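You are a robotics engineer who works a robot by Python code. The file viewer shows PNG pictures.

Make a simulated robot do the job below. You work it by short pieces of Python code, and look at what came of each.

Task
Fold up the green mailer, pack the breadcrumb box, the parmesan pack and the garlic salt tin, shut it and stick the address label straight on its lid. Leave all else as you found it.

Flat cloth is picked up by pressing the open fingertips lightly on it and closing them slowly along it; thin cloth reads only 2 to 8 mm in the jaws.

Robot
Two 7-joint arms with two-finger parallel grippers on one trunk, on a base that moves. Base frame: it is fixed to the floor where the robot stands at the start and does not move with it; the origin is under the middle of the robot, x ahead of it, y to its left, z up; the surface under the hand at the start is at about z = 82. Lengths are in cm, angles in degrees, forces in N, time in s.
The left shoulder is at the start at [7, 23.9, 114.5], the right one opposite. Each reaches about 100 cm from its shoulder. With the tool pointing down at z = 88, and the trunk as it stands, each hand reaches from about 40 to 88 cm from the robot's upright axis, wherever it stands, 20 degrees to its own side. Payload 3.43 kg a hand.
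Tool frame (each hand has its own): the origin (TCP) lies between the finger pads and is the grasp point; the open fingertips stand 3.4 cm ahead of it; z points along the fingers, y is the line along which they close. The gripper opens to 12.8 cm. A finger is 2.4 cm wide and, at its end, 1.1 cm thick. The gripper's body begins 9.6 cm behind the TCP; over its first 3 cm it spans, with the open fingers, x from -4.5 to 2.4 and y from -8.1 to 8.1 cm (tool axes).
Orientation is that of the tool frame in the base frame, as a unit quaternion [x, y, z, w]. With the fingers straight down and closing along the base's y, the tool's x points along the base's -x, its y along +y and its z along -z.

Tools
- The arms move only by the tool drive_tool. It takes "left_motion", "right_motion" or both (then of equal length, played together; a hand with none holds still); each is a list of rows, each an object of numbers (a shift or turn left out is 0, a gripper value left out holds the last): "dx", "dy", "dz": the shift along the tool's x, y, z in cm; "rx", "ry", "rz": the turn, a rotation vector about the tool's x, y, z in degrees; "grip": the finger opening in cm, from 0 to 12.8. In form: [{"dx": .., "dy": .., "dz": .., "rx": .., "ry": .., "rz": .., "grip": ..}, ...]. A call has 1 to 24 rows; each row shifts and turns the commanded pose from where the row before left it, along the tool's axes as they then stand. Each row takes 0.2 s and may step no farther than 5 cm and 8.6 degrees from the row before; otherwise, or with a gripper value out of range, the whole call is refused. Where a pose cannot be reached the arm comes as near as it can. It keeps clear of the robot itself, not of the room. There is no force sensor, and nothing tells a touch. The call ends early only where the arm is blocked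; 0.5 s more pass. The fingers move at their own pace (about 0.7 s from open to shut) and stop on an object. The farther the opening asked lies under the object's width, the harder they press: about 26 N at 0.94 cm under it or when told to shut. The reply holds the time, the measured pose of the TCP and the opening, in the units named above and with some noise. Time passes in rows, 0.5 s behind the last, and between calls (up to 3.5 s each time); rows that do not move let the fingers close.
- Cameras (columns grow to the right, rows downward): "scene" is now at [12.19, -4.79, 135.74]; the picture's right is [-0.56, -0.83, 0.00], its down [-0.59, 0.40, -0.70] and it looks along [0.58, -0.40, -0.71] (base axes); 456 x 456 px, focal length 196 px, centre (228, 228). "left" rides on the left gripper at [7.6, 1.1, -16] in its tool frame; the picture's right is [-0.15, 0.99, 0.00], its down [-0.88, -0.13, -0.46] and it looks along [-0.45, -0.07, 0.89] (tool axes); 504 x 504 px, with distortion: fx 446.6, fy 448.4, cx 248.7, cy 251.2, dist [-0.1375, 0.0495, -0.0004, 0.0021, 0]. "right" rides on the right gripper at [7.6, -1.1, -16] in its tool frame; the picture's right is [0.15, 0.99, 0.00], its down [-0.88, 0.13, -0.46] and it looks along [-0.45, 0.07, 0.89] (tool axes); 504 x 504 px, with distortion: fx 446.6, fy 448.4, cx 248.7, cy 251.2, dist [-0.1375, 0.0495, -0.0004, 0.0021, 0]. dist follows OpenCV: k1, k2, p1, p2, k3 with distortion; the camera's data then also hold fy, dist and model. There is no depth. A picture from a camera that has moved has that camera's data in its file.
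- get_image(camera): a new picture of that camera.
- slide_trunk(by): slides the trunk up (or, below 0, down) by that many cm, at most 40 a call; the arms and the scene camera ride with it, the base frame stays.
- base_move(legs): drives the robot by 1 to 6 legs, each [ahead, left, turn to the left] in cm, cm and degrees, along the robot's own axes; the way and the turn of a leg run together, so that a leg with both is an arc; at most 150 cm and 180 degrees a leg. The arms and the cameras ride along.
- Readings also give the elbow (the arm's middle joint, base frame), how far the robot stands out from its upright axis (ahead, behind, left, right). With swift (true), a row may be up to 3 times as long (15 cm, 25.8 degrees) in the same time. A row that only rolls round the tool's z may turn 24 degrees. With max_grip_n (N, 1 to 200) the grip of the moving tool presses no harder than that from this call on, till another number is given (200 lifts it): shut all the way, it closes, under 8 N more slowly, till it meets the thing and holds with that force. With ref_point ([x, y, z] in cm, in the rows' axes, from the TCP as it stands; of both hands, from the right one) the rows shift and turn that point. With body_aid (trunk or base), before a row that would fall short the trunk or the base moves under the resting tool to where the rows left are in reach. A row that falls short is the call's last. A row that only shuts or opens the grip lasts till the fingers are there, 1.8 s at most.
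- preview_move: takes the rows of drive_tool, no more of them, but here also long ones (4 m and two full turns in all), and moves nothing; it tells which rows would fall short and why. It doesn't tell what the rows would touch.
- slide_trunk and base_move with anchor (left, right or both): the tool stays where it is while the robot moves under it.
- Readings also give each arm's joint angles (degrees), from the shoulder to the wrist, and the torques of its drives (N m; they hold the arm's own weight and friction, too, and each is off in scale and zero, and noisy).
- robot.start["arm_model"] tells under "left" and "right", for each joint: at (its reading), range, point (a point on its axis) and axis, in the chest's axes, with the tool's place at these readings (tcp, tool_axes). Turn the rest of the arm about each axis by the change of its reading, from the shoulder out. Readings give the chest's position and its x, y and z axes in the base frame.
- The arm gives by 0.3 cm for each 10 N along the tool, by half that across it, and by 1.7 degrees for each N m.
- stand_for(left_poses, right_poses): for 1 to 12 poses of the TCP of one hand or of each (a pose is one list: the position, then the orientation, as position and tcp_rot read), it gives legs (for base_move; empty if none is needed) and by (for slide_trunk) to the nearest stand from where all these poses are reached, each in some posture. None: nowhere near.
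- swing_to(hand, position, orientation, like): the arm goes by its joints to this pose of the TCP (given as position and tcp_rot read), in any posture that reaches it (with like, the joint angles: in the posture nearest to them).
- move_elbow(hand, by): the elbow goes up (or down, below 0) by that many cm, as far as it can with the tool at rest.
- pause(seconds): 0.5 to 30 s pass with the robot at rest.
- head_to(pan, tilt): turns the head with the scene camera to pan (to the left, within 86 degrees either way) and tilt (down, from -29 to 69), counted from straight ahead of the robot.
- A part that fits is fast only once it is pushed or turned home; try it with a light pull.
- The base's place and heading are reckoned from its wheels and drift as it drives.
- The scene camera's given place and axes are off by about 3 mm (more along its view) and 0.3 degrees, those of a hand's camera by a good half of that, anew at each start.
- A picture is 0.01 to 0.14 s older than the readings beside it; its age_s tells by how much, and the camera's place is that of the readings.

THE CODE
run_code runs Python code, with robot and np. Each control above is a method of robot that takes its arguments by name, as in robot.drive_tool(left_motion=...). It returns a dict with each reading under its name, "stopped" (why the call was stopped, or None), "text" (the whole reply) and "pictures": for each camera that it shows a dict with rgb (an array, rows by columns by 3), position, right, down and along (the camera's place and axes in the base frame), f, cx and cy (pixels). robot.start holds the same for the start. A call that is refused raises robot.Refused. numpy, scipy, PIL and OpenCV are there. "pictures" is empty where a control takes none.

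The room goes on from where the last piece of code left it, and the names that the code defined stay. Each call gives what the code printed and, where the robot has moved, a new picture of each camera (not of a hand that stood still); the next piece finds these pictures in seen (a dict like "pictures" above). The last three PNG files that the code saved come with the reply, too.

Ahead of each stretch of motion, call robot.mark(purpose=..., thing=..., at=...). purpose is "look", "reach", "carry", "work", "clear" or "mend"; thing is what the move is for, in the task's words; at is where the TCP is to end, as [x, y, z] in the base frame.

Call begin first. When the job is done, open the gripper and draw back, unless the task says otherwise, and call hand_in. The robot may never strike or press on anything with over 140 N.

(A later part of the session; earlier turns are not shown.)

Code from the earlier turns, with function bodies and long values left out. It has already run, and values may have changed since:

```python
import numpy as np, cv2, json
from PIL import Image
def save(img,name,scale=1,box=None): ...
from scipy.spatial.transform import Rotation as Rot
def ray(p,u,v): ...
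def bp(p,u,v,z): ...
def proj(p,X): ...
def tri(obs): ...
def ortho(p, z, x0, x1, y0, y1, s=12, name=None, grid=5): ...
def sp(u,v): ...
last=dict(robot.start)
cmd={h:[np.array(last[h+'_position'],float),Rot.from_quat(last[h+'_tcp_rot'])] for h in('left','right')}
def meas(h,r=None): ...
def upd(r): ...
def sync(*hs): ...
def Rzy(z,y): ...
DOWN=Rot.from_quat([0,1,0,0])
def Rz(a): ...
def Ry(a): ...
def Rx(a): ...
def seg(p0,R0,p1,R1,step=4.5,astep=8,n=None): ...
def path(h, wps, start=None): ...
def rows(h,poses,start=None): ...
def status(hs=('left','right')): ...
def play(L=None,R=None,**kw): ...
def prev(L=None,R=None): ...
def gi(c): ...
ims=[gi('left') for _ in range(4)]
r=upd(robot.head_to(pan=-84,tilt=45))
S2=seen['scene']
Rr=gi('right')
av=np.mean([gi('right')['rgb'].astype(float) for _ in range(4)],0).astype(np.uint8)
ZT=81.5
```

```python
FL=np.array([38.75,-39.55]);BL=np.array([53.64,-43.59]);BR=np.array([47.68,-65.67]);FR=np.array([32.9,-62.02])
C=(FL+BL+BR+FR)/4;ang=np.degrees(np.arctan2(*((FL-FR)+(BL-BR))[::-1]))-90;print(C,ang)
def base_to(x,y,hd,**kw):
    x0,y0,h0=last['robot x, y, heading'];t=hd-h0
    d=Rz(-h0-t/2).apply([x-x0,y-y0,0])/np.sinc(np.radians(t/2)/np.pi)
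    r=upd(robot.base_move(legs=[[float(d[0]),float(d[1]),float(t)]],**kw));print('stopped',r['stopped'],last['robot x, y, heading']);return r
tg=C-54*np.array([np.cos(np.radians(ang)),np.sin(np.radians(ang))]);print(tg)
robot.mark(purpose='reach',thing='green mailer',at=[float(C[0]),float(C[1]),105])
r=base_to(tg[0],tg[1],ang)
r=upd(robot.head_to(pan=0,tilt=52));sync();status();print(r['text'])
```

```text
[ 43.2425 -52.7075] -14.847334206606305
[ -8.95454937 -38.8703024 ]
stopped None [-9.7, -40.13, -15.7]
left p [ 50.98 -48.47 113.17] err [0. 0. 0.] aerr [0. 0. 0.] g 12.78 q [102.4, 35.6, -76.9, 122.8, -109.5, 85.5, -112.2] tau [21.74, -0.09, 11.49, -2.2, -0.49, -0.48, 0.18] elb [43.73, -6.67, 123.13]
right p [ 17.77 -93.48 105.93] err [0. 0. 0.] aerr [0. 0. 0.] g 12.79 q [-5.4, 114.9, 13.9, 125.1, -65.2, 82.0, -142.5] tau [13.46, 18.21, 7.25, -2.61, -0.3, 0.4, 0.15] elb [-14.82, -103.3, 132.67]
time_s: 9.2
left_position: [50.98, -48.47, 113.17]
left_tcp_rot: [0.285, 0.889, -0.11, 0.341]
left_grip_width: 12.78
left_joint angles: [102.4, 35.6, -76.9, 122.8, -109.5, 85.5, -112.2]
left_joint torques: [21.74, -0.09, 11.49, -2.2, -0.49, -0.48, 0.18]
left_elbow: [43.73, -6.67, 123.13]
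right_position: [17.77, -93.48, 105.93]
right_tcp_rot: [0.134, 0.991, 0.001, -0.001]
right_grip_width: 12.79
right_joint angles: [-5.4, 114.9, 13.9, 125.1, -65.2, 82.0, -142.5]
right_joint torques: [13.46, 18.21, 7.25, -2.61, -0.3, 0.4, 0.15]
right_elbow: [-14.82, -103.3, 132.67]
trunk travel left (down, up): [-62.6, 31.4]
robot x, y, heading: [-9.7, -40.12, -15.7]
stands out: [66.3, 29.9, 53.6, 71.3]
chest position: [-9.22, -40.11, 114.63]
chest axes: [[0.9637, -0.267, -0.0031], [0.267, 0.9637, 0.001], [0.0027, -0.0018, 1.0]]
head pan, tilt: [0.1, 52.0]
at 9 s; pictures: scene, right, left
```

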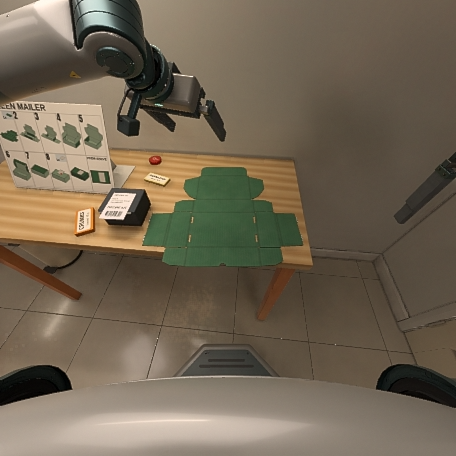

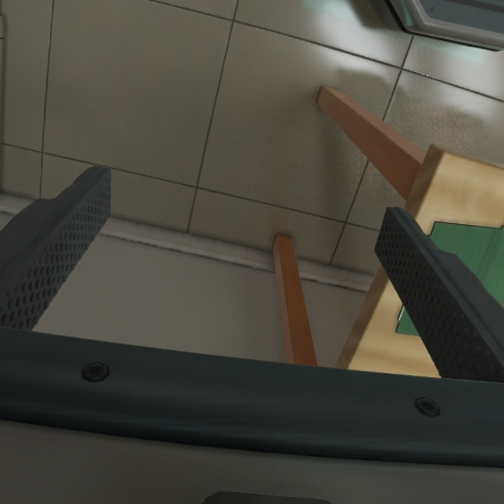

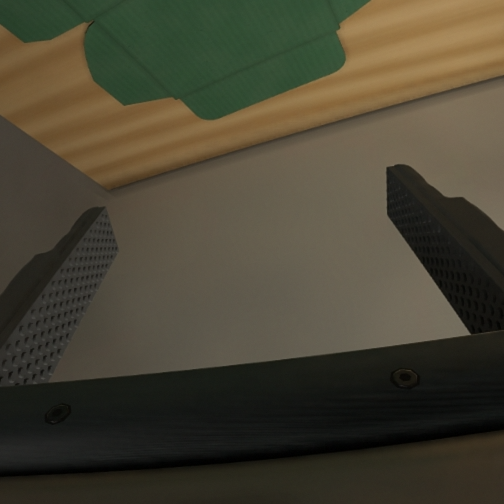

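```python
def avg(c,n=4):
    ps=[gi(c) for _ in range(n)];p=dict(ps[0]);p['rgb']=np.mean([q['rgb'].astype(float) for q in ps],0).round().astype(np.uint8)
    for k in('position','right','down','along'): p[k]=np.mean([q[k] for q in ps],0)
    return p
MO=np.array([C[0],C[1],81.5]);MR=Rz(ang)
def toM(p): return MR.inv().apply(np.asarray(p,float)-MO)
def frM(p): return MR.apply(np.asarray(p,float))+MO
def camM(p):
    q=dict(p);q['position']=toM(p['position'])
    for k in('right','down','along'): q[k]=MR.inv().apply(p[k])
    return q
S3=avg('scene',6);L3=avg('left');R3=avg('right')
print(camM(S3)['position'])
ortho(camM(S3),0,-20,50,-35,40,14,'a.png')
ortho(camM(L3),0,10,45,-25,25,20,'b.png')
ortho(camM(Rr),0,-18,28,-20,30,20,'c.png')
```

```text
[-41.41407998  -1.3703803   53.4       ]
at 9 s; pictures: a.png, b.png, c.png
```

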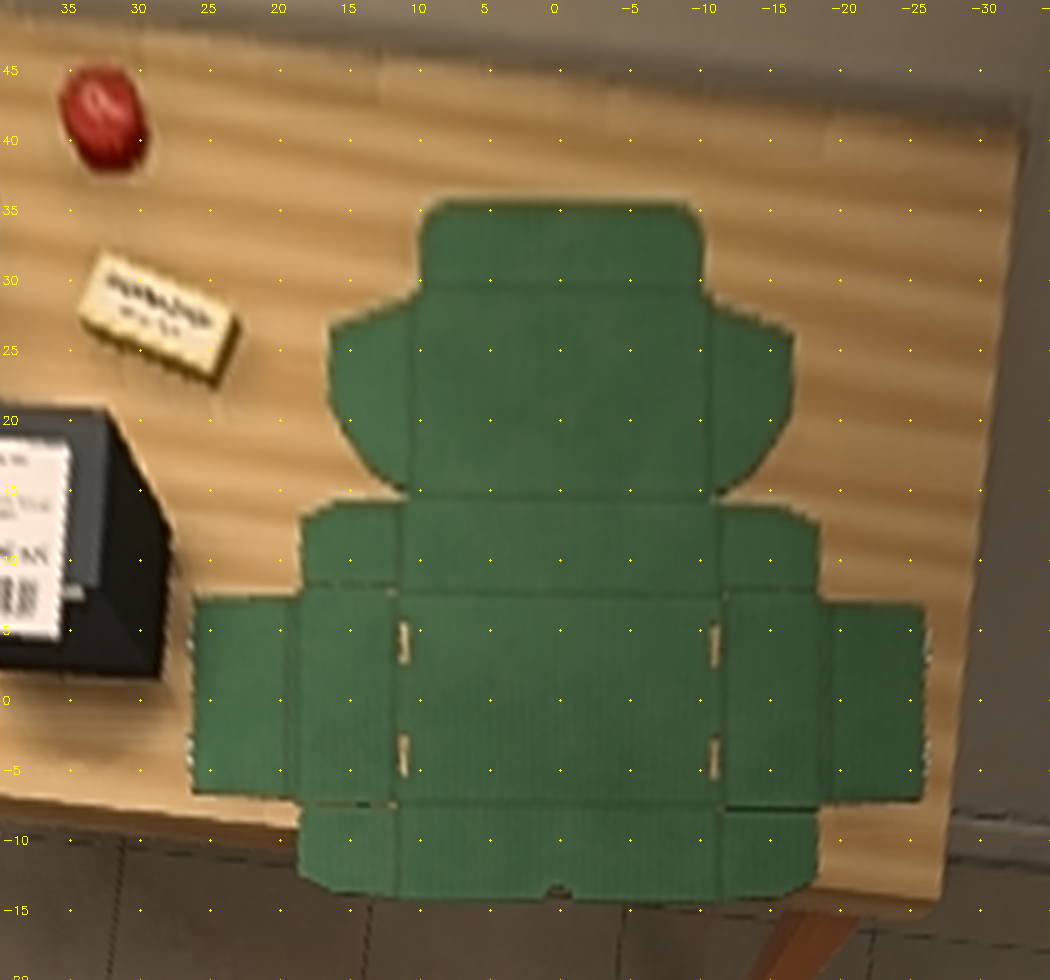

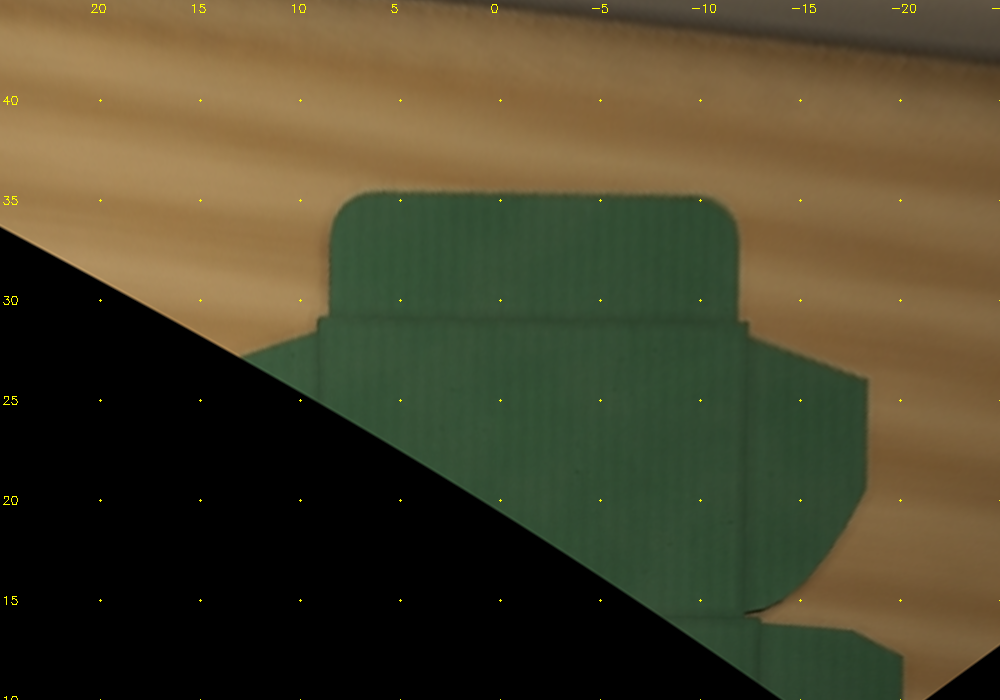

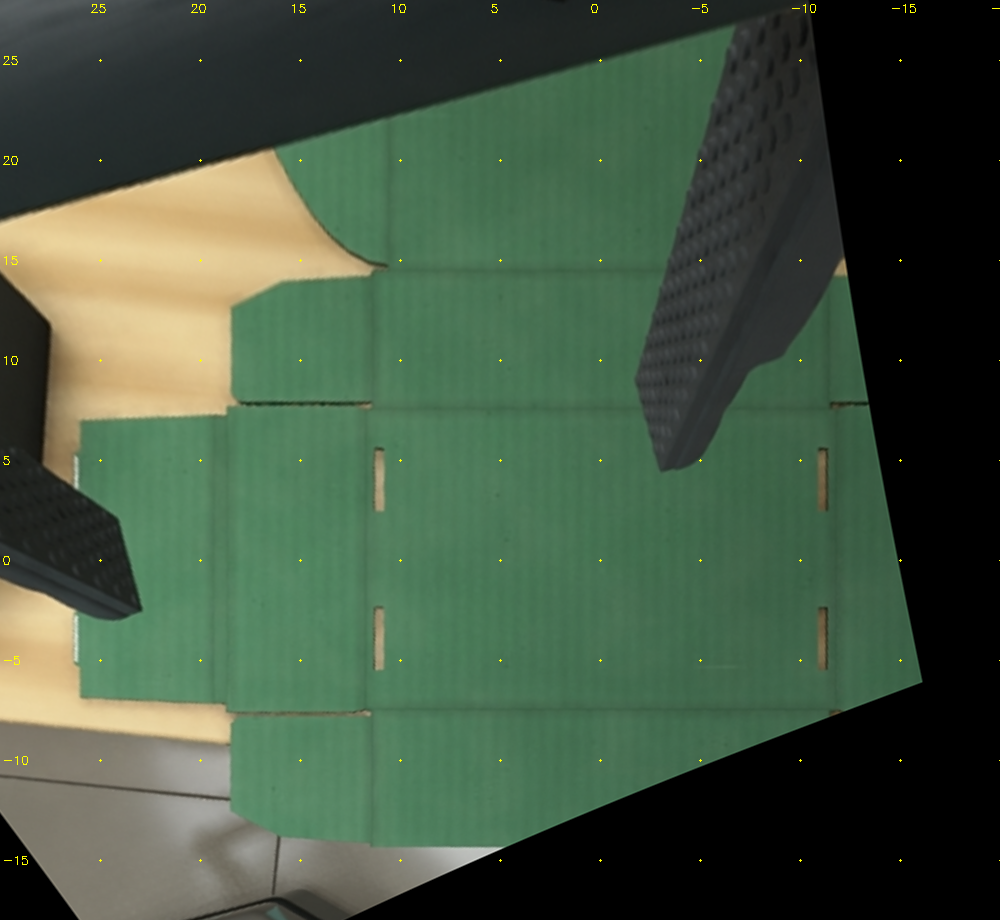

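```python
def draw(p,polys,scale=2,box=None,name=None,col=(255,0,255),gain=1):
    img=np.clip(p['rgb'].astype(float)*gain,0,255).astype(np.uint8);x0=y0=0
    if box is not None: x0,y0,x1,y1=box;img=img[y0:y1,x0:x1]
    img=cv2.resize(img,None,fx=scale,fy=scale,interpolation=cv2.INTER_CUBIC)
    for P in polys:
        P=np.asarray(P,float)
        if len(P)>1: P=np.concatenate([np.linspace(a,b,8) for a,b in zip(P[:-1],P[1:])])
        uv=(proj(p,P)-[x0,y0]+0.5)*scale-0.5
        uv=uv[np.isfinite(uv).all(1)&(np.abs(uv)<1e4).all(1)]
        if len(uv)==1: cv2.circle(img,tuple(int(round(t)) for t in uv[0]),3,col,1)
        elif len(uv)>1: cv2.polylines(img,[(uv*16).round().astype(np.int32)],False,col,1,cv2.LINE_AA,4)
    if name: Image.fromarray(img).save(name)
    return img
def pads(h,r=None):
    r=r or last;p,R=meas(h,r);g=r[h+'_grip_width']/2
    return [p+R.apply([[-1.2,s*g,-6],[-1.2,s*g,3.4],[1.2,s*g,3.4],[1.2,s*g,-6]]) for s in(1,-1)]
draw(L3,pads('left'),2,None,'a.png',gain=2)
draw(R3,pads('right'),2,None,'b.png',gain=1.5)
draw(S3,pads('left')+pads('right'),3,(100,50,456,280),'c.png')
for h,p in(('left',L3),('right',R3)):
    t,R=meas(h);print(R.inv().apply(p['position']-t),R.inv().apply(p['along']),R.inv().apply(p['right']),toM(p['position']))
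```

```text
[  7.44749991   1.13980738 -15.81512517] [-0.45091854 -0.06742329  0.8900028 ] [-1.46698415e-01  9.89224755e-01  6.06902604e-04] [-8.27320846 12.85679915 38.44      ]
[  7.55847167  -1.3188798  -15.92531827] [-0.44970126  0.06692953  0.89060649] [ 1.45586052e-01  9.89368664e-01 -8.76735907e-04] [-21.70958861 -47.21176575  40.37      ]
at 9 s; pictures: a.png, b.png, c.png
```

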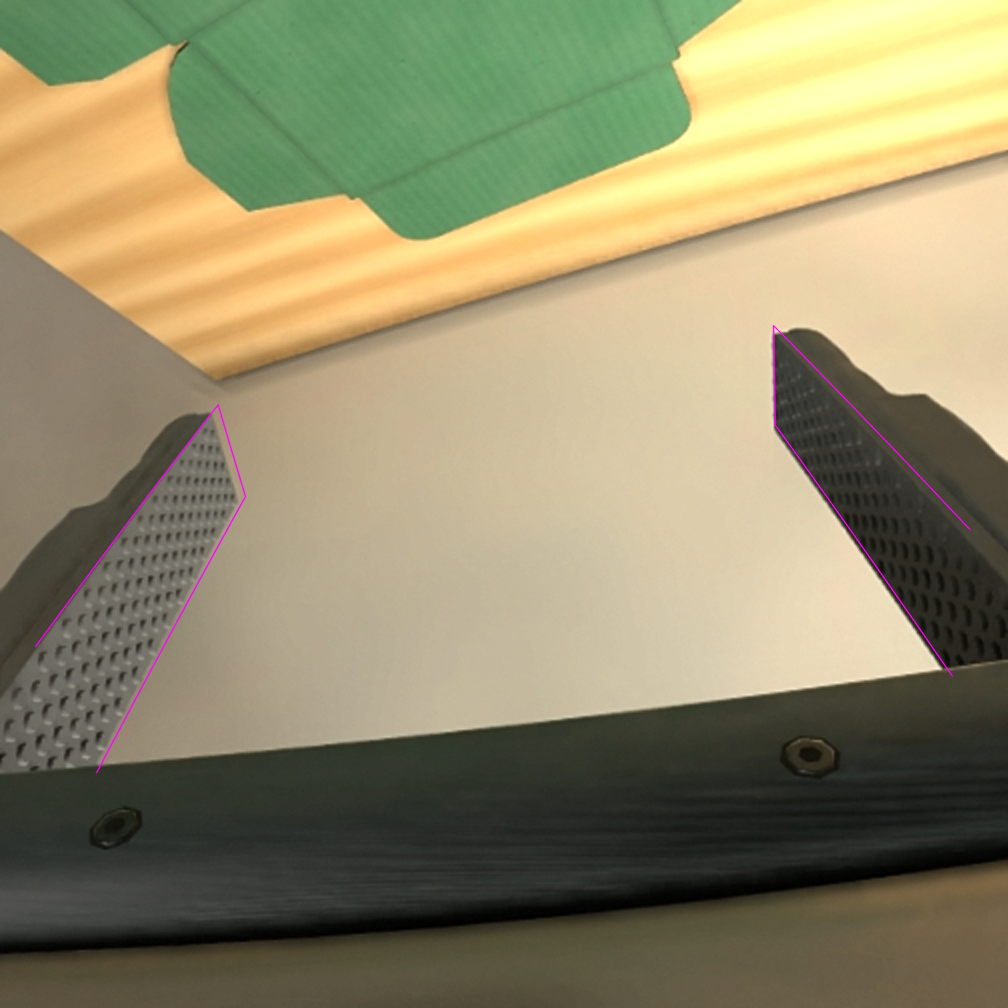

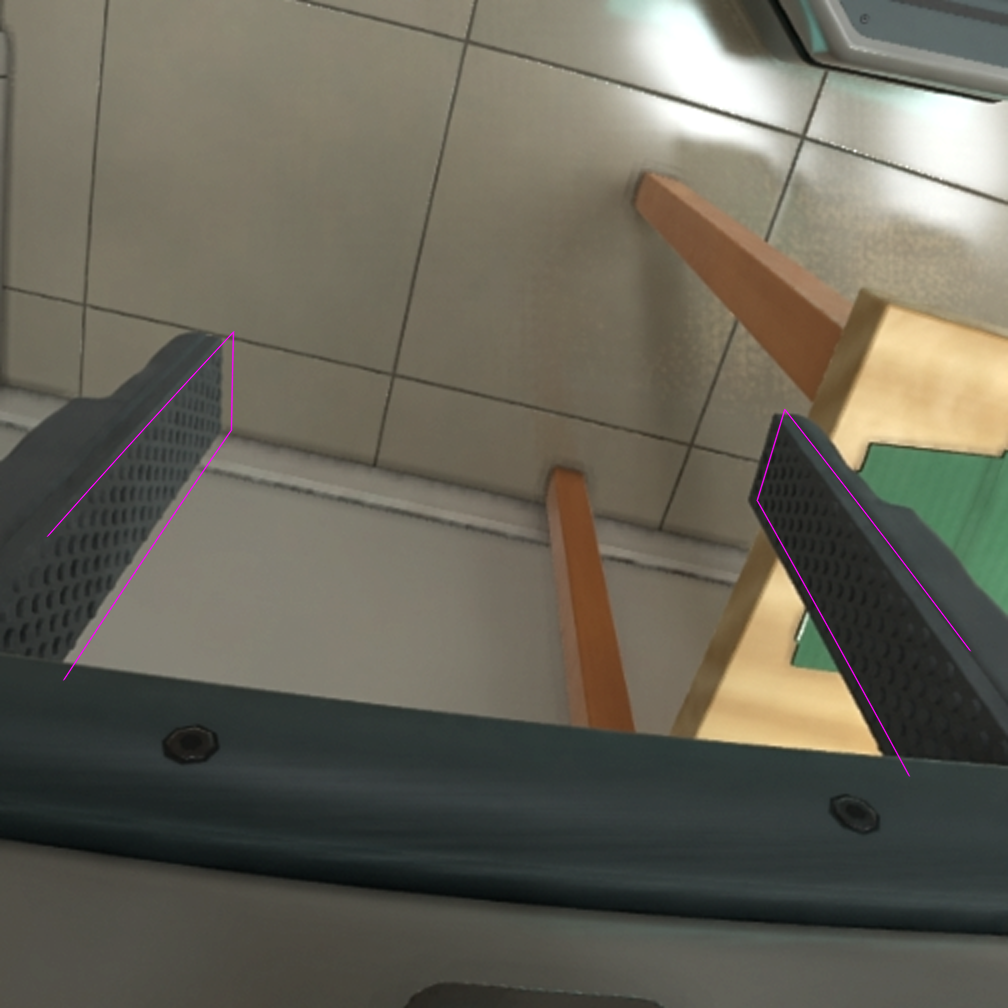

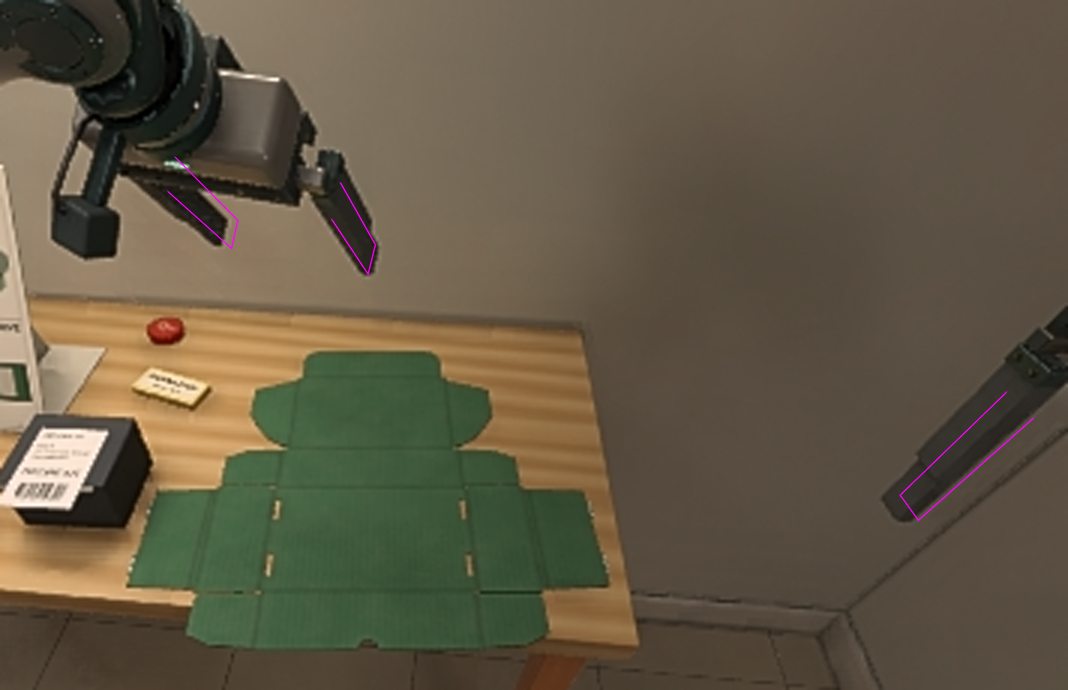

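```python
# --- hand camera refinement from pad corners
obs={'left':[((-1.2,-1),(237,499)),((1.2,-1),(211,413)),((-1.2,1),(774,428)),((1.2,1),(773,334))],
     'right':[((-1.2,-1),(221,432)),((1.2,-1),(221,337)),((-1.2,1),(749,500)),((1.2,1),(774,414))]}
from scipy.optimize import least_squares
CO={}
for h,p in(('left',L3),('right',R3)):
    t,R=meas(h)
    def f(x):
        q=dict(p);q['position']=p['position']+R.apply(x[:3])
        return np.concatenate([proj(q,t+R.apply([a*x[3]/1.2,s*6.395,3.4]))-((np.array(uv)+.5)/2-.5) for (a,s),uv in obs[h]])
    s=least_squares(f,[0,0,0,1.2]);CO[h]=s.x[:3];print(h,s.x.round(2),np.abs(s.fun).max().round(2))
# finger outer profile
t,R=meas('right');q=dict(R3);q['position']=R3['position']+R.apply(CO['right'])
for uv in[(196,333),(172,340),(140,372),(108,398),(78,398),(40,420),(0,456)]:
    o,d=ray(q,*((np.array(uv)+.5)/2-.5));o=R.inv().apply(o-t);d=R.inv().apply(d);X=o+d*(1.15-o[0])/d[0];print('thick',round(-X[1]-6.395,2),'from tip',round(3.4-X[2],2))
def cam(c,n=3):
    p=avg(c,n)
    if c!='scene': p['position']=p['position']+meas(c)[1].apply(CO[c])
    return camM(p)
# --- mailer model (box frame: x to the lid, y left)
A0=dict(F=0,B=0,eFL=0,eFR=0,eBL=0,eBR=0,oL=0,oR=0,iL=0,iR=0,lid=0,fL=0,fR=0,T=0)
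def panels(A=None,pose=(0,0,0),z=0.1):
    A={**A0,**(A or {})};out={}
    def H(T,pt,ax,a):
        Rm=Rot.from_rotvec(np.array(ax,float)*np.radians(a));pt=np.array(pt,float)
        return lambda X:T(Rm.apply(np.asarray(X,float)-pt)+pt)
    T0=lambda X:Rz(pose[2]).apply(np.asarray(X,float))+[pose[0],pose[1],z]
    def add(n,T,pts): out[n]=T(np.array([[a,b,0] for a,b in pts+pts[:1]]))
    add('floor',T0,[(-7.55,-11.7),(-7.55,11.7),(7.55,11.7),(7.55,-11.7)])
    TF=H(T0,[-7.55,0,0],[0,1,0],A['F']);TB=H(T0,[7.55,0,0],[0,-1,0],A['B'])
    add('F',TF,[(-7.55,-11.45),(-14.35,-11.45),(-14.35,11.45),(-7.55,11.45)])
    add('B',TB,[(7.55,-11.45),(14.45,-11.45),(14.45,11.45),(7.55,11.45)])
    TL=H(TB,[14.45,0,0],[0,-1,0],A['lid']);add('lid',TL,[(14.45,-10.7),(29.3,-10.7),(29.3,10.7),(14.45,10.7)])
    add('T',H(TL,[29.3,0,0],[0,-1,0],A['T']),[(29.3,-10.2),(33.8,-10.2),(35.1,-9.5),(35.6,-8.2),(35.6,8.2),(35.1,9.5),(33.8,10.2),(29.3,10.2)])
    for s,n in((1,'L'),(-1,'R')):
        for k,w,T in((-1,'F',TF),(1,'B',TB)):
            add('e'+w+n,H(T,[0,s*11.45,0],[s,0,0],A['e'+w+n]),[(k*a,s*b) for a,b in[(7.8,11.45),(7.8,18.45),(12.6,18.45),(13.9,16),(14.15,11.45)]])
        To=H(T0,[0,s*11.7,0],[s,0,0],A['o'+n]);add('o'+n,To,[(a,s*b) for a,b in[(-7.45,11.7),(-7.45,18.65),(7.45,18.65),(7.45,11.7)]])
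        Ti=H(H(To,[0,s*18.65,0],[s,0,0],A['i'+n]/2),[0,s*19.35,0],[s,0,0],A['i'+n]/2)
        add('i'+n,Ti,[(a,s*b) for a,b in[(-7.2,19.35),(-6.95,26),(6.95,26),(7.2,19.35)]])
        add('f'+n,H(TL,[0,s*10.7,0],[s,0,0],A['f'+n]),[(a,s*b) for a,b in[(14.7,10.7),(15.1,12.3),(16.4,14),(18.5,15.6),(21,16.75),(26.4,16.75),(28.6,10.7)]])
        for k in(-1,1): add('slot'+n+str(k),T0,[(k*2.45,s*10.82),(k*5.55,s*10.82),(k*5.55,s*11.3),(k*2.45,s*11.3)])
    return out
# --- motion in the mailer frame, by fingertip centre
def O(a=0,b=0,c=0): return Ry(-a)*Rx(b)*Rz(c)*DOWN
def W(tip,R,g=None,**k): return dict(p=frM(np.array(tip,float)-3.4*R.apply([0,0,1])),R=MR*R,g=g,**k)
def tipM(h,c=False):
    p,R=cmd[h] if c else meas(h);return toM(p+R.apply([0,0,3.4]))
def oriM(h,c=True): return MR.inv()*(cmd[h][1] if c else meas(h)[1])
AM=robot.start['arm_model']
def fk(h,q):
    m=AM[h];Rc=Rot.identity();t=np.zeros(3);P=[];Ax=[]
    for i in range(7):
        p=np.array(m['point'][i]);a=np.array(m['axis'][i]);P.append(Rc.apply(p)+t);Ax.append(Rc.apply(a))
        Ri=Rot.from_rotvec(a/np.linalg.norm(a)*np.radians(q[i]-m['at'][i]));t=t+Rc.apply(p-Ri.apply(p));Rc=Rc*Ri
    return Rc.apply(m['tcp'])+t,Rc*Rot.from_matrix(np.array(m['tool_axes']).T),np.array(P),np.array(Ax)
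def force(h,tau0):
    tcp,R,P,Ax=fk(h,last[h+'_joint angles']);tip=tcp+R.apply([0,0,3.4])
    J=np.cross(Ax,(tip-P)/100);d=np.array(last[h+'_joint torques'])-tau0;w=1/np.array([1,1,.7,.6,.15,.15,.1])
    F=np.linalg.lstsq(J*w[:,None],d*w,rcond=None)[0];return F.round(1)
L=path('left',[W([10.5,-1,3],O(),9)])
RA=O(41,20)
R=path('right',[W([-18.5,-12,5],RA,0),W([-18,-5,-3.3],RA)])
prev(L,R)
draw(camM(S3),panels(pose=(0,-0.1,-0.6)).values(),5,(130,155,320,280),'a.png')
```

```text
left [0.02 0.1  0.3  1.12] 0.41
right [0.08 0.23 0.09 1.15] 0.65
thick 0.61 from tip -0.04
thick 0.93 from tip 0.64
thick 0.88 from tip 2.77
thick 0.94 from tip 4.24
thick 1.44 from tip 4.42
thick 1.63 from tip 5.55
thick 1.59 from tip 7.03
right hand would fall short: row 3, 4, 5, 6, 7, 8, 9, 10, 11, 12 (row 3: joint 4 at its end (1 is at the shoulder); short by 1.2 cm and 1.0 degrees; the last pose is in reach with the trunk moved by 10.0 cm; with body_aid the robot looks for a place from which the rows are in reach)
at 9 s; pictures: scene, a.png
```

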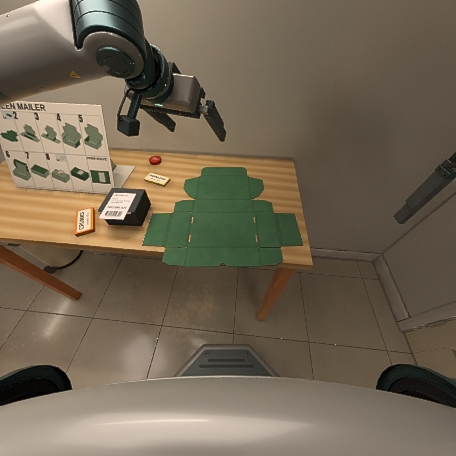

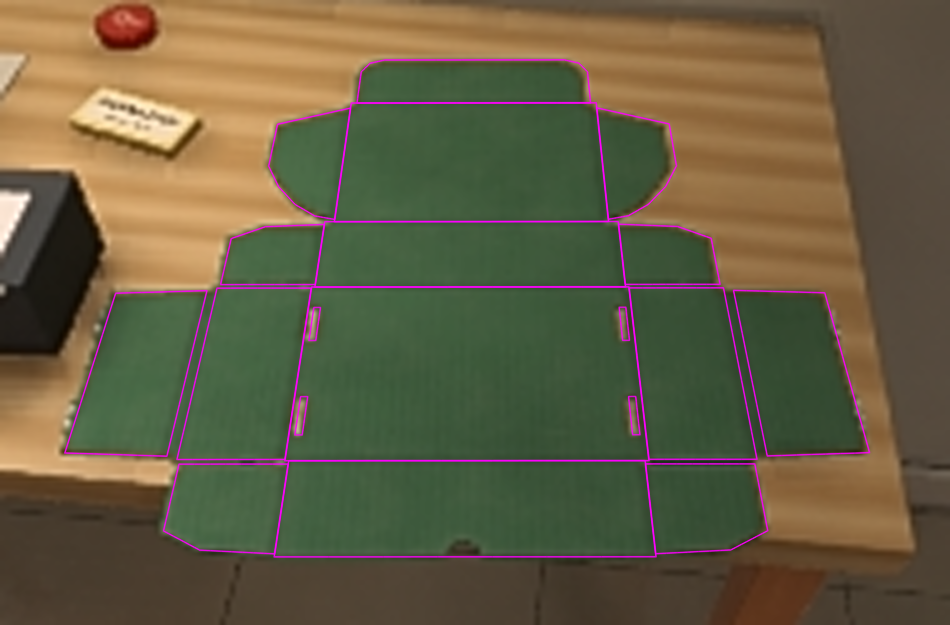

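```python
robot.mark(purpose='reach',thing='green mailer',at=list(map(float,W([10.5,-1,3],O())['p'])))
r=upd(robot.slide_trunk(by=12));sync()
L=path('left',[W([10.5,-1,3],O(),9,n=14)])
R=path('right',[W([-19,-10,7],RA,0,n=11),W([-18,-5,-3.3],RA,n=3)])
pr=prev(L,R)
if 'every row' in pr['text']:
    play(L,R)
    print(tipM('left'),tipM('right'),last['chest position'])
```

```text
right hand would fall short: row 4, 5, 6, 7, 8, 9, 10, 11, 12, 13, 14 (row 4: joint 4 at its end (1 is at the shoulder); short by 4.1 cm and 4.0 degrees; another posture of the arm reaches the last pose; with body_aid the robot looks for a place from which the rows are in reach)
at 11 s; pictures: scene, right, left
```

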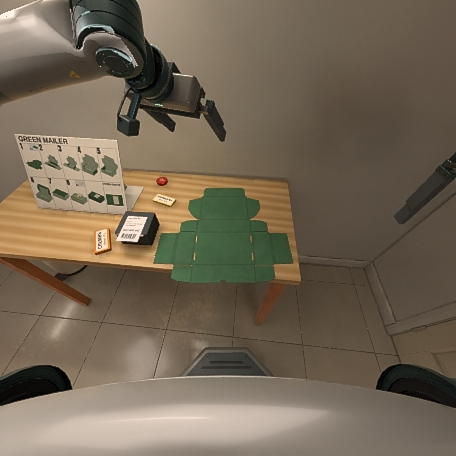

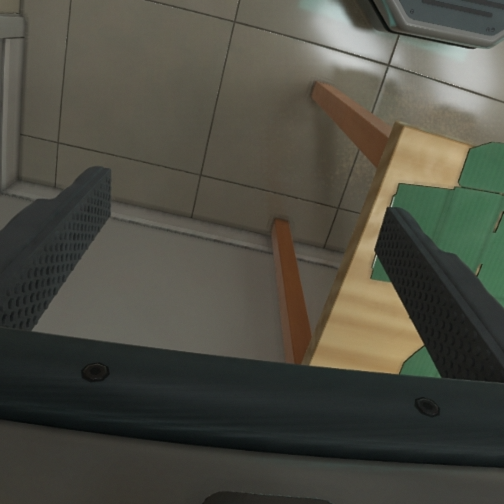

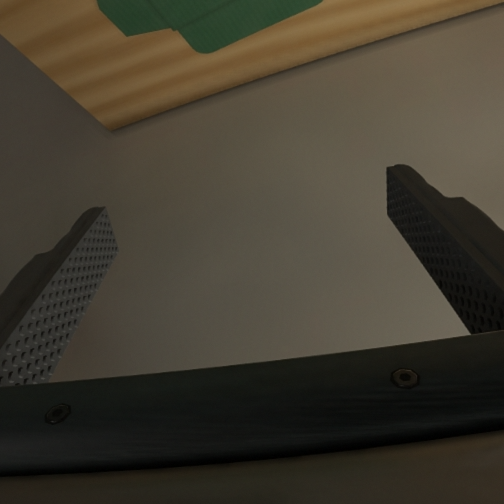

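```python
for q4 in(2,144):
    q=list(AM['right']['at']);q[3]=q4;t,Rr_,P,Ax=fk('right',q);print(q4,np.linalg.norm(P[5]-P[1]))
def sw(h,poses):
    ca=np.array(last['chest axes']);sh=np.array(last['chest position'])+ca@np.array(AM[h]['point'][1]) if abs(ca[1,0]-np.sin(np.radians(last['robot x, y, heading'][2])))<0.02 else np.array(last['chest position'])+ca.T@np.array(AM[h]['point'][1])
    return np.array([np.linalg.norm(p+R.apply([0,0,-23.6])-sh) for p,R,g in poses]).round(0)
R=path('right',[W([-16,-28,6],O(8,10),0,n=8),W([-18,-9,-1],O(33,18),n=5),W([-18,-5,-3.3],RA,n=2)])
L=path('left',[W([10.5,-1,3],O(),9,n=15)])
print(sw('right',R),sw('left',L))
pr=prev(L,R)
print([toM(p+Q.apply([0,0,3.4])).round(1) for p,Q,g in R])
```

```text
2 76.60446763528032
144 31.093968324537965
[40. 37. 35. 34. 33. 32. 31. 32. 30. 28. 28. 29. 30. 32. 34.] [44. 45. 46. 47. 48. 49. 50. 51. 53. 55. 56. 58. 60. 62. 64.]
right hand would fall short: row 9, 10, 11, 12, 13, 14, 15 (row 9: joint 1, 4 at its end (1 is at the shoulder); short by 3.1 cm and 4.0 degrees; another posture of the arm reaches the last pose; with body_aid the robot looks for a place from which the rows are in reach)
[array([-14.4, -43.7,  29.5]), array([-14.7, -41.5,  26.1]), array([-14.9, -39.2,  22.8]), array([-15.1, -37. ,  19.4]), array([-15.3, -34.7,  16.1]), array([-15.6, -32.5,  12.7]), array([-15.8, -30.2,   9.3]), array([-16., -28.,   6.]), array([-16.4, -24.2,   4.5]), array([-16.8, -20.4,   3.1]), array([-17.2, -16.6,   1.7]), array([-17.6, -12.8,   0.4]), array([-18.,  -9.,  -1.]), array([-18. ,  -7. ,  -2.2]), array([-18. ,  -5. ,  -3.3])]
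at 11 s; pictures: scene
```

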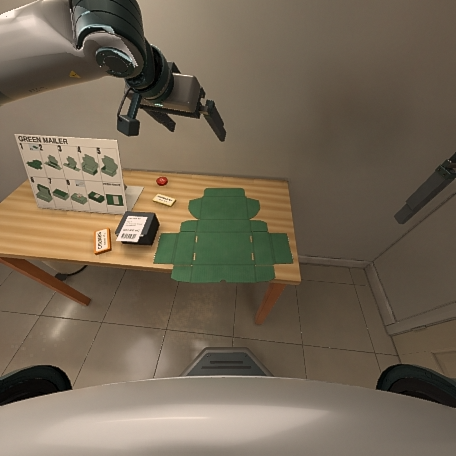

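```python
r=upd(robot.base_move(legs=[[-8,1,0.5]]));print(r['stopped'],last['robot x, y, heading']);sync()
R=path('right',[W([-17,-28,7],O(8,10),0,n=8),W([-18,-9,-1],O(33,18),n=5),W([-18,-5,-3.3],RA,n=2)])
L=path('left',[W([10.5,-1,3],O(),9,n=15)])
print(sw('right',R),sw('left',L))
pr=prev(L,R)
S4=cam('scene');print(S4['position'])
draw(S4,panels(pose=(0,-0.1,-0.6)).values(),6,(140,155,310,280),'a.png')
```

```text
None [-17.01, -37.01, -14.6]
[40. 39. 38. 37. 37. 37. 37. 38. 36. 34. 33. 34. 34. 36. 37.] [45. 46. 47. 49. 50. 52. 54. 56. 58. 60. 62. 65. 67. 69. 72.]
right hand would fall short: row 10, 11, 12, 13, 14, 15 (row 10: joint 1, 2 at its end (1 is at the shoulder); short by 0.7 cm and 1.0 degrees; another posture of the arm reaches the last pose; with body_aid the robot looks for a place from which the rows are in reach)
[-49.27612249  -0.12334881  65.3       ]
at 13 s; pictures: scene, right, left, a.png
```

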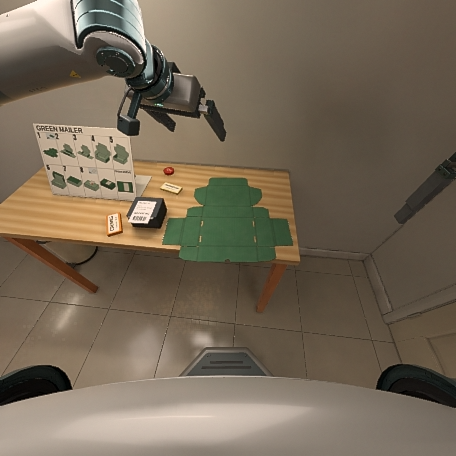

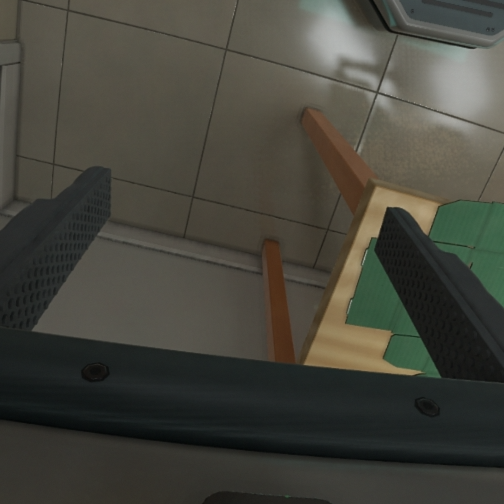

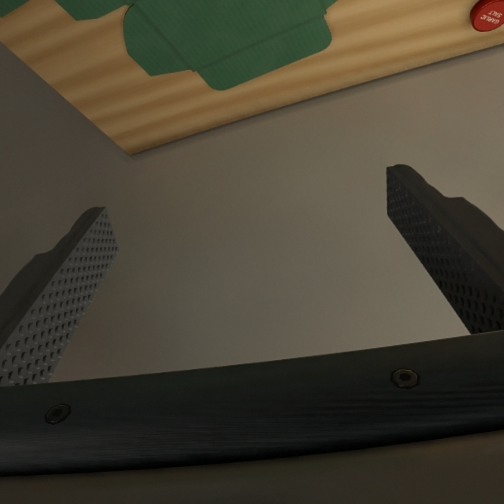

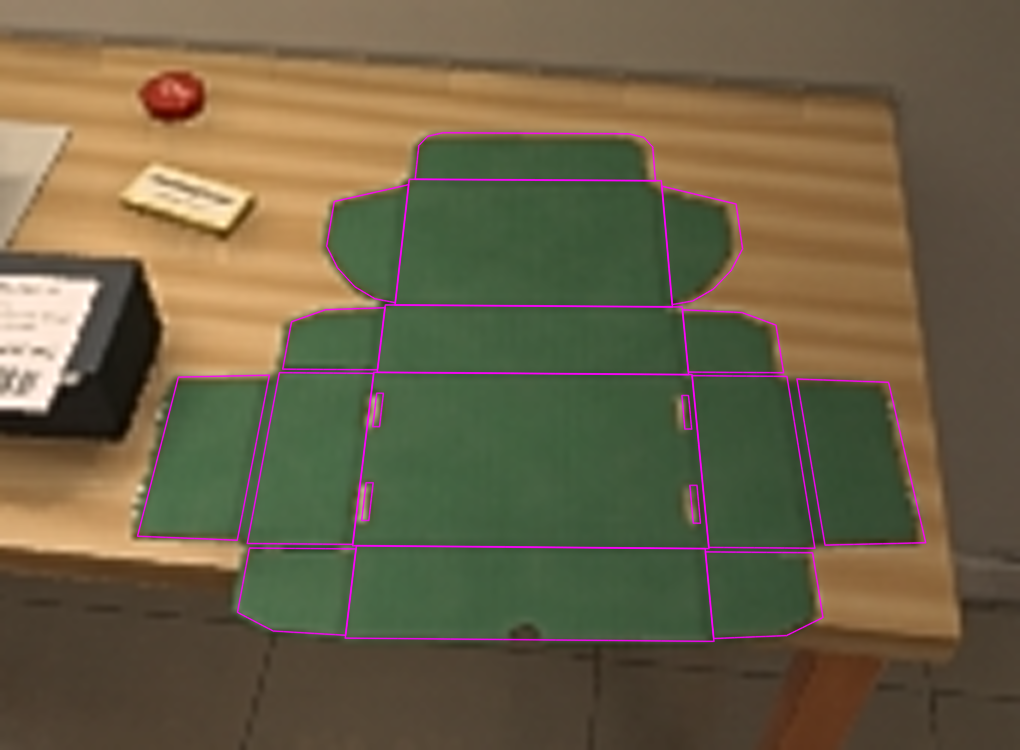

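```python
def chest():
    ca=np.array(last['chest axes'],float)
    hd=np.radians(last['robot x, y, heading'][2])
    if abs(ca[1,0]-np.sin(hd))>abs(ca[0,1]-np.sin(hd)): ca=ca.T
    return np.array(last['chest position'],float),Rot.from_matrix(ca)
def rodr(a,t):
    K=np.array([[0,-a[2],a[1]],[a[2],0,-a[0]],[-a[1],a[0],0]]);return np.eye(3)+np.sin(t)*K+(1-np.cos(t))*K@K
AMn={h:dict(P=np.array(AM[h]['point']),A=np.array(AM[h]['axis'])/np.linalg.norm(AM[h]['axis'],axis=1)[:,None],q=np.array(AM[h]['at']),t=np.array(AM[h]['tcp']),R=Rot.from_matrix(np.array(AM[h]['tool_axes']).T).as_matrix(),lim=np.array(AM[h]['range'])) for h in AM}
def fkn(h,q):
    m=AMn[h];Rc=np.eye(3);t=np.zeros(3);P=[];Ax=[]
    for i in range(7):
        p=m['P'][i];a=m['A'][i];P.append(Rc@p+t);Ax.append(Rc@a);Ri=rodr(a,np.radians(q[i]-m['q'][i]));t=t+Rc@(p-Ri@p);Rc=Rc@Ri
    return Rc@m['t']+t,Rc@m['R'],np.array(P),np.array(Ax)
def ik(h,p,R,q0,it=60,center=0.0,ch=None):
    cp,cR=ch or chest();p=cR.inv().apply(p-cp);R=(cR.inv()*R).as_matrix();q=np.array(q0,float);lim=AMn[h]['lim']
    for k in range(it):
        t,Rm,P,Ax=fkn(h,q);e=np.r_[p-t,20*Rot.from_matrix(R@Rm.T).as_rotvec()]
        J=np.c_[np.cross(Ax,t-P),20*Ax].T;Ji=J.T@np.linalg.inv(J@J.T+0.3*np.eye(6))
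        dq=Ji@e
        if center and k<it-8:
            u=(q-lim.mean(1))/(lim[:,1]-lim[:,0])*2;dq+=(np.eye(7)-np.linalg.pinv(J)@J)@(-center*u**5)
        dq=np.degrees(dq);dq*=min(1,15/max(1e-9,np.abs(dq).max()));q=np.clip(q+dq,lim[:,0],lim[:,1])
        if not center and np.linalg.norm(e)<0.02: break
    t,Rm,P,Ax=fkn(h,q);return q,np.linalg.norm(np.r_[p-t,20*Rot.from_matrix(R@Rm.T).as_rotvec()]),toM(cR.apply(P[3])+cp)
w=W([-18,-5,-3.3],RA);rng=np.random.default_rng(0);sol=[]
for k in range(40):
    lim=AMn['right']['lim'];q,e,el=ik('right',w['p'],w['R'],rng.uniform(lim[:,0],lim[:,1]))
    if e<0.1: sol.append((q,el))
for q,el in sorted(sol,key=lambda s:s[1][2]): print(q.round(0),el.round(0))
```

```text
[ -7.  18. -35. 134.   1. -73.  35.] [-58. -35.   4.]
[-20. -13.  -9. 134.   6. -75.  -8.] [-67. -14.   5.]
[-21. -22.  -3. 134.   6. -76. -20.] [-67.  -8.   7.]
[ 22.  37. -74. 134.  -4. -74.  76.] [-41. -47.  12.]
[  68.   29. -130.  134.   -7.  -79.  125.] [-20. -42.  28.]
[  73.   24. -137.  134.   -7.  -80.  133.] [-18. -39.  31.]
at 13 s; pictures: none, as the robot has not moved
```

```python
def fam(h,tip,R_,n=24):
    w=W(tip,R_);lim=AMn[h]['lim'];sol=[]
    for k in range(n):
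        q0=rng.uniform(lim[:,0],lim[:,1]);q0[5]=(-1)**k*70
        q,e,el=ik(h,w['p'],w['R'],q0,it=45,center=0.15)
        if e<0.2: sol.append((np.minimum(q-lim[:,0],lim[:,1]-q)[[0,1,2,4,5,6]].min(),q,el))
    out=[]
    for sg in(1,-1):
        s=[x for x in sol if x[1][5]*sg>0]
        if s:
            b=max(s,key=lambda x:x[0]);out.append('%s margin %d q %s elb %s'%('+-'[sg<0],b[0],b[1].round(0).astype(int),b[2].round(0)))
    print(h,tip,*out,sep='\n    ')
for tip,R_ in[([-13,-5,0],RA),([-4,-5,16],RA),([15,-18,1],O(10,45)),([-5,-8,16],O(0,45)),([-5,-29,-2],O(0,40)),([-5,-15,2],O(0,0)),([-5,-3,0],O(0,40,90))]:
    fam('right',tip,R_)
for tip,R_ in[([10.5,-1,0],O()),([-7,-5,0],O(25,0)),([-5,-3,0],O(0,-40,-90)),([-12,18,-2],O(35,-20)),([-5,5,2],O())]:
    fam('left',tip,R_)
```

```text
right
    [-13, -5, 0]
    - margin 41 q [ 52  38 -98 133   3 -74  97] elb [-28. -48.  23.]
right
    [-4, -5, 16]
    + margin 16 q [  72   39  -87  133 -148   75  -90] elb [-22. -48.  34.]
    - margin 44 q [ 82  38 -99 133  32 -70  99] elb [-20. -48.  39.]
right
    [15, -18, 1]
    + margin 15 q [ 81  -7 122  47 112  86 125] elb [-13. -21.  36.]
    - margin 49 q [ 61  29 -65  47 111 -65  -4] elb [-21. -42.  27.]
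right
    [-5, -8, 16]
    + margin 41 q [  65   47  -71  107  -78   59 -131] elb [-26. -53.  33.]
    - margin 57 q [ 67  48 -73 107 103 -57  49] elb [-26. -53.  34.]
right
    [-5, -29, -2]
    + margin 6 q [  30   47  -33   85  -88   80 -166] elb [-38. -54.  20.]
    - margin 51 q [ 51  57 -73  85 112 -59  10] elb [-35. -58.  30.]
right
    [-5, -15, 2]
    + margin 40 q [  84   33 -106  102 -100   72 -108] elb [-18. -44.  40.]
    - margin 37 q [  86   32 -109  102   81  -70   72] elb [-18. -44.  41.]
right
    [-5, -3, 0]
    + margin 37 q [  38   29  -47   97 -106   73  134] elb [-30. -43.  16.]
    - margin 46 q [ 41  31 -53  97  77 -69 -44] elb [-29. -44.  18.]
left
    [10.5, -1, 0]
    + margin 23 q [  77    1  -97   48  -95   76 -131] elb [-14.  21.  35.]
    - margin 23 q [ 75   1 -91  48  80 -79  48] elb [-14.  21.  34.]
left
    [-7, -5, 0]
    + margin 30 q [  79    7 -112  107 -132   80  -69] elb [-13.  26.  36.]
    - margin 29 q [  73    9 -104  107   44  -85  105] elb [-15.  28.  32.]
left
    [-5, -3, 0]
    + margin 26 q [ 62  31 -86  96 -94  46 146] elb [-21.  43.  27.]
    - margin 53 q [ 57  30 -78  96  83 -52 -35] elb [-23.  43.  24.]
left
    [-12, 18, -2]
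    + margin 11 q [   4   40  -30  130 -152   69 -138] elb [-50.  50.  11.]
    - margin 60 q [ 43  57 -84 130  16 -54  82] elb [-37.  58.  26.]
left
    [-5, 5, 2]
    + margin 41 q [  83   20 -105   97  -99   73 -101] elb [-14.  36.  39.]
    - margin 27 q [ 70  22 -87  97  71 -88  75] elb [-17.  37.  31.]
at 13 s; pictures: none, as the robot has not moved
```

```python
def swing(h,tip,R_,like):
    w=W(tip,R_);q,e,el=ik(h,w['p'],w['R'],like);print('ik',q.round(0),round(e,2),el.round(0))
    r=upd(robot.swing_to(hand=h,position=list(map(float,w['p'])),orientation=list(map(float,w['R'].as_quat())),like=list(map(float,q))))
    cmd[h]=[w['p'],w['R']];print(r['stopped'],r['time_s']);status([h]);return r
robot.mark(purpose='reach',thing='front edge of the green mailer',at=list(map(float,W([-16,-3,7],O(30,12))['p'])))
try: r=swing('right',[-16,-3,7],O(30,12),[60,42,-98,133,20,-74,90])
except robot.Refused as e: print('refused',e)
```

```text
ik [ 62.  28. -92. 139.  30. -95. 102.] 0.0 [-21. -41.  26.]
None 20.5
right p [ 25.19 -51.75  91.4 ] err [-0.03  0.01  0.02] aerr [-0.   0.   0.1] g 12.79 q [63.3, 27.8, -93.4, 139.9, 30.2, -95.4, 103.6] tau [24.75, 1.17, 6.41, 2.91, -1.04, 0.4, 0.23] elb [13.05, -87.24, 108.46]
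at 20 s; pictures: scene, right
```

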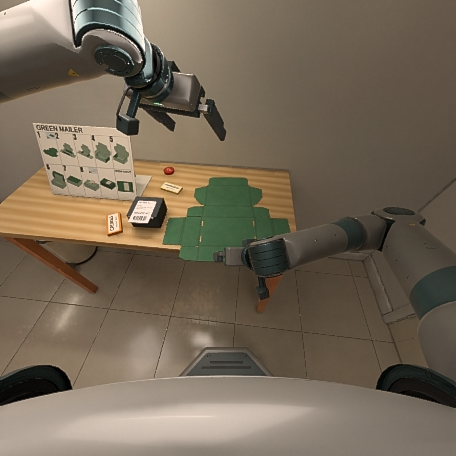

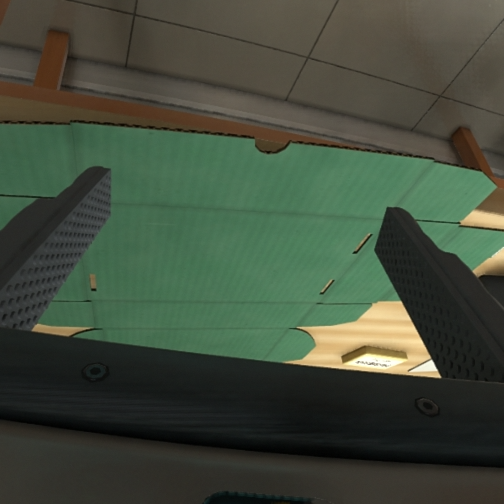

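```python
R5=cam('right');print(R5['position'])
draw(R5,panels(pose=(0,-0.1,-0.6)).values(),2.5,(0,80,504,390),'a.png')
save(R5['rgb'],'b.png',8,(220,110,340,170))
save(R5['rgb'],'c.png',2.5,(0,80,504,390))
```

```text
[-31.93505364  -7.96321844  19.39971361]
at 20 s; pictures: a.png, b.png, c.png
```

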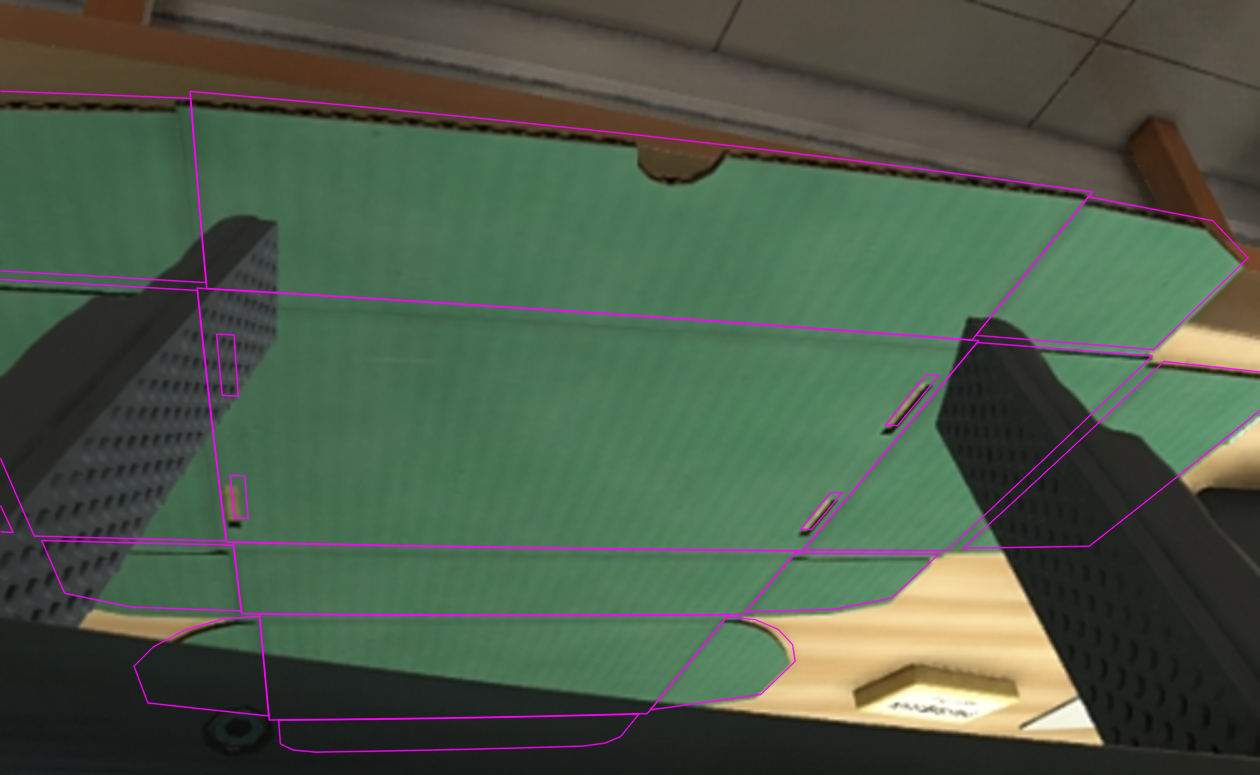

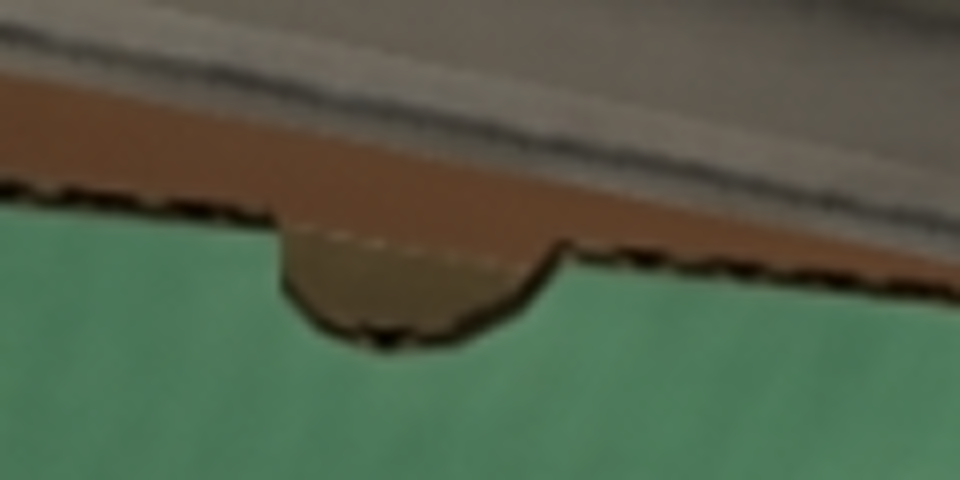

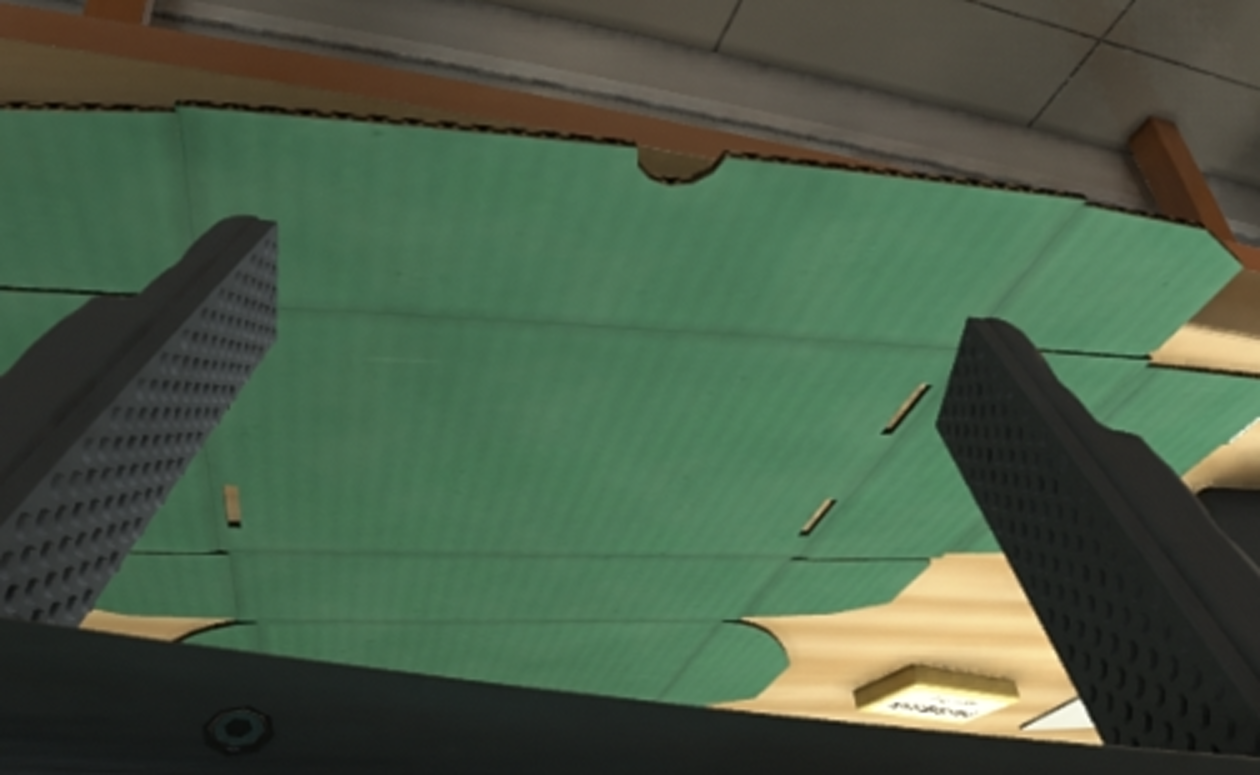

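```python
def px(u,v,scale,x0=0,y0=0): return np.array([x0+(u+.5)/scale-.5,y0+(v+.5)/scale-.5])
def fitpose(obs,x0=(0,0,0,0),fixz=None):
    def f(x):
        z=x[3] if fixz is None else fixz
        return np.concatenate([proj(p,Rz(x[2]).apply(X)+[x[0],x[1],z])-uv for p,X,uv in obs]+[[x[3]*1e-3]])
    s=least_squares(f,x0);print('fit',s.x.round(2),'res',s.fun[:-1].round(1));return s.x
ob=[((7.55,-11.7,0),(230,553)),((5.55,-11.06,0),(234,526)),((5.55,11.06,0),(803,535)),((-2.45,11.06,0),(886,434)),((-5.55,11.06,0),(925,384)),((7.7,11.5,0),(793,559)),((14.55,10.7,0),(724,621)),((14.55,-10.7,0),(255,624)),((-7.6,18.5,0),(1149,358))]
x=fitpose([(R5,X,px(*uv,2.5,0,80)) for X,uv in ob])
for uv in[(177,110),(1085,202),(640,145),(726,158)]: print(bp(R5,*px(*uv,2.5,0,80),x[3]).round(2))
```

```text
fit [ 0.21 -0.28 -0.16  0.36] res [-2.9 -0.6  1.3  0.7 -0.   0.4  0.1 -0.4  0.4 -0.3  0.4 -0.1  0.9  0.1
  1.  -0.6 -0.9  0.8]
[-14.14 -11.66   0.36]
[-14.06  11.28   0.36]
[-14.29  -1.24   0.36]
[-14.16   0.94   0.36]
at 20 s; pictures: none, as the robot has not moved
```

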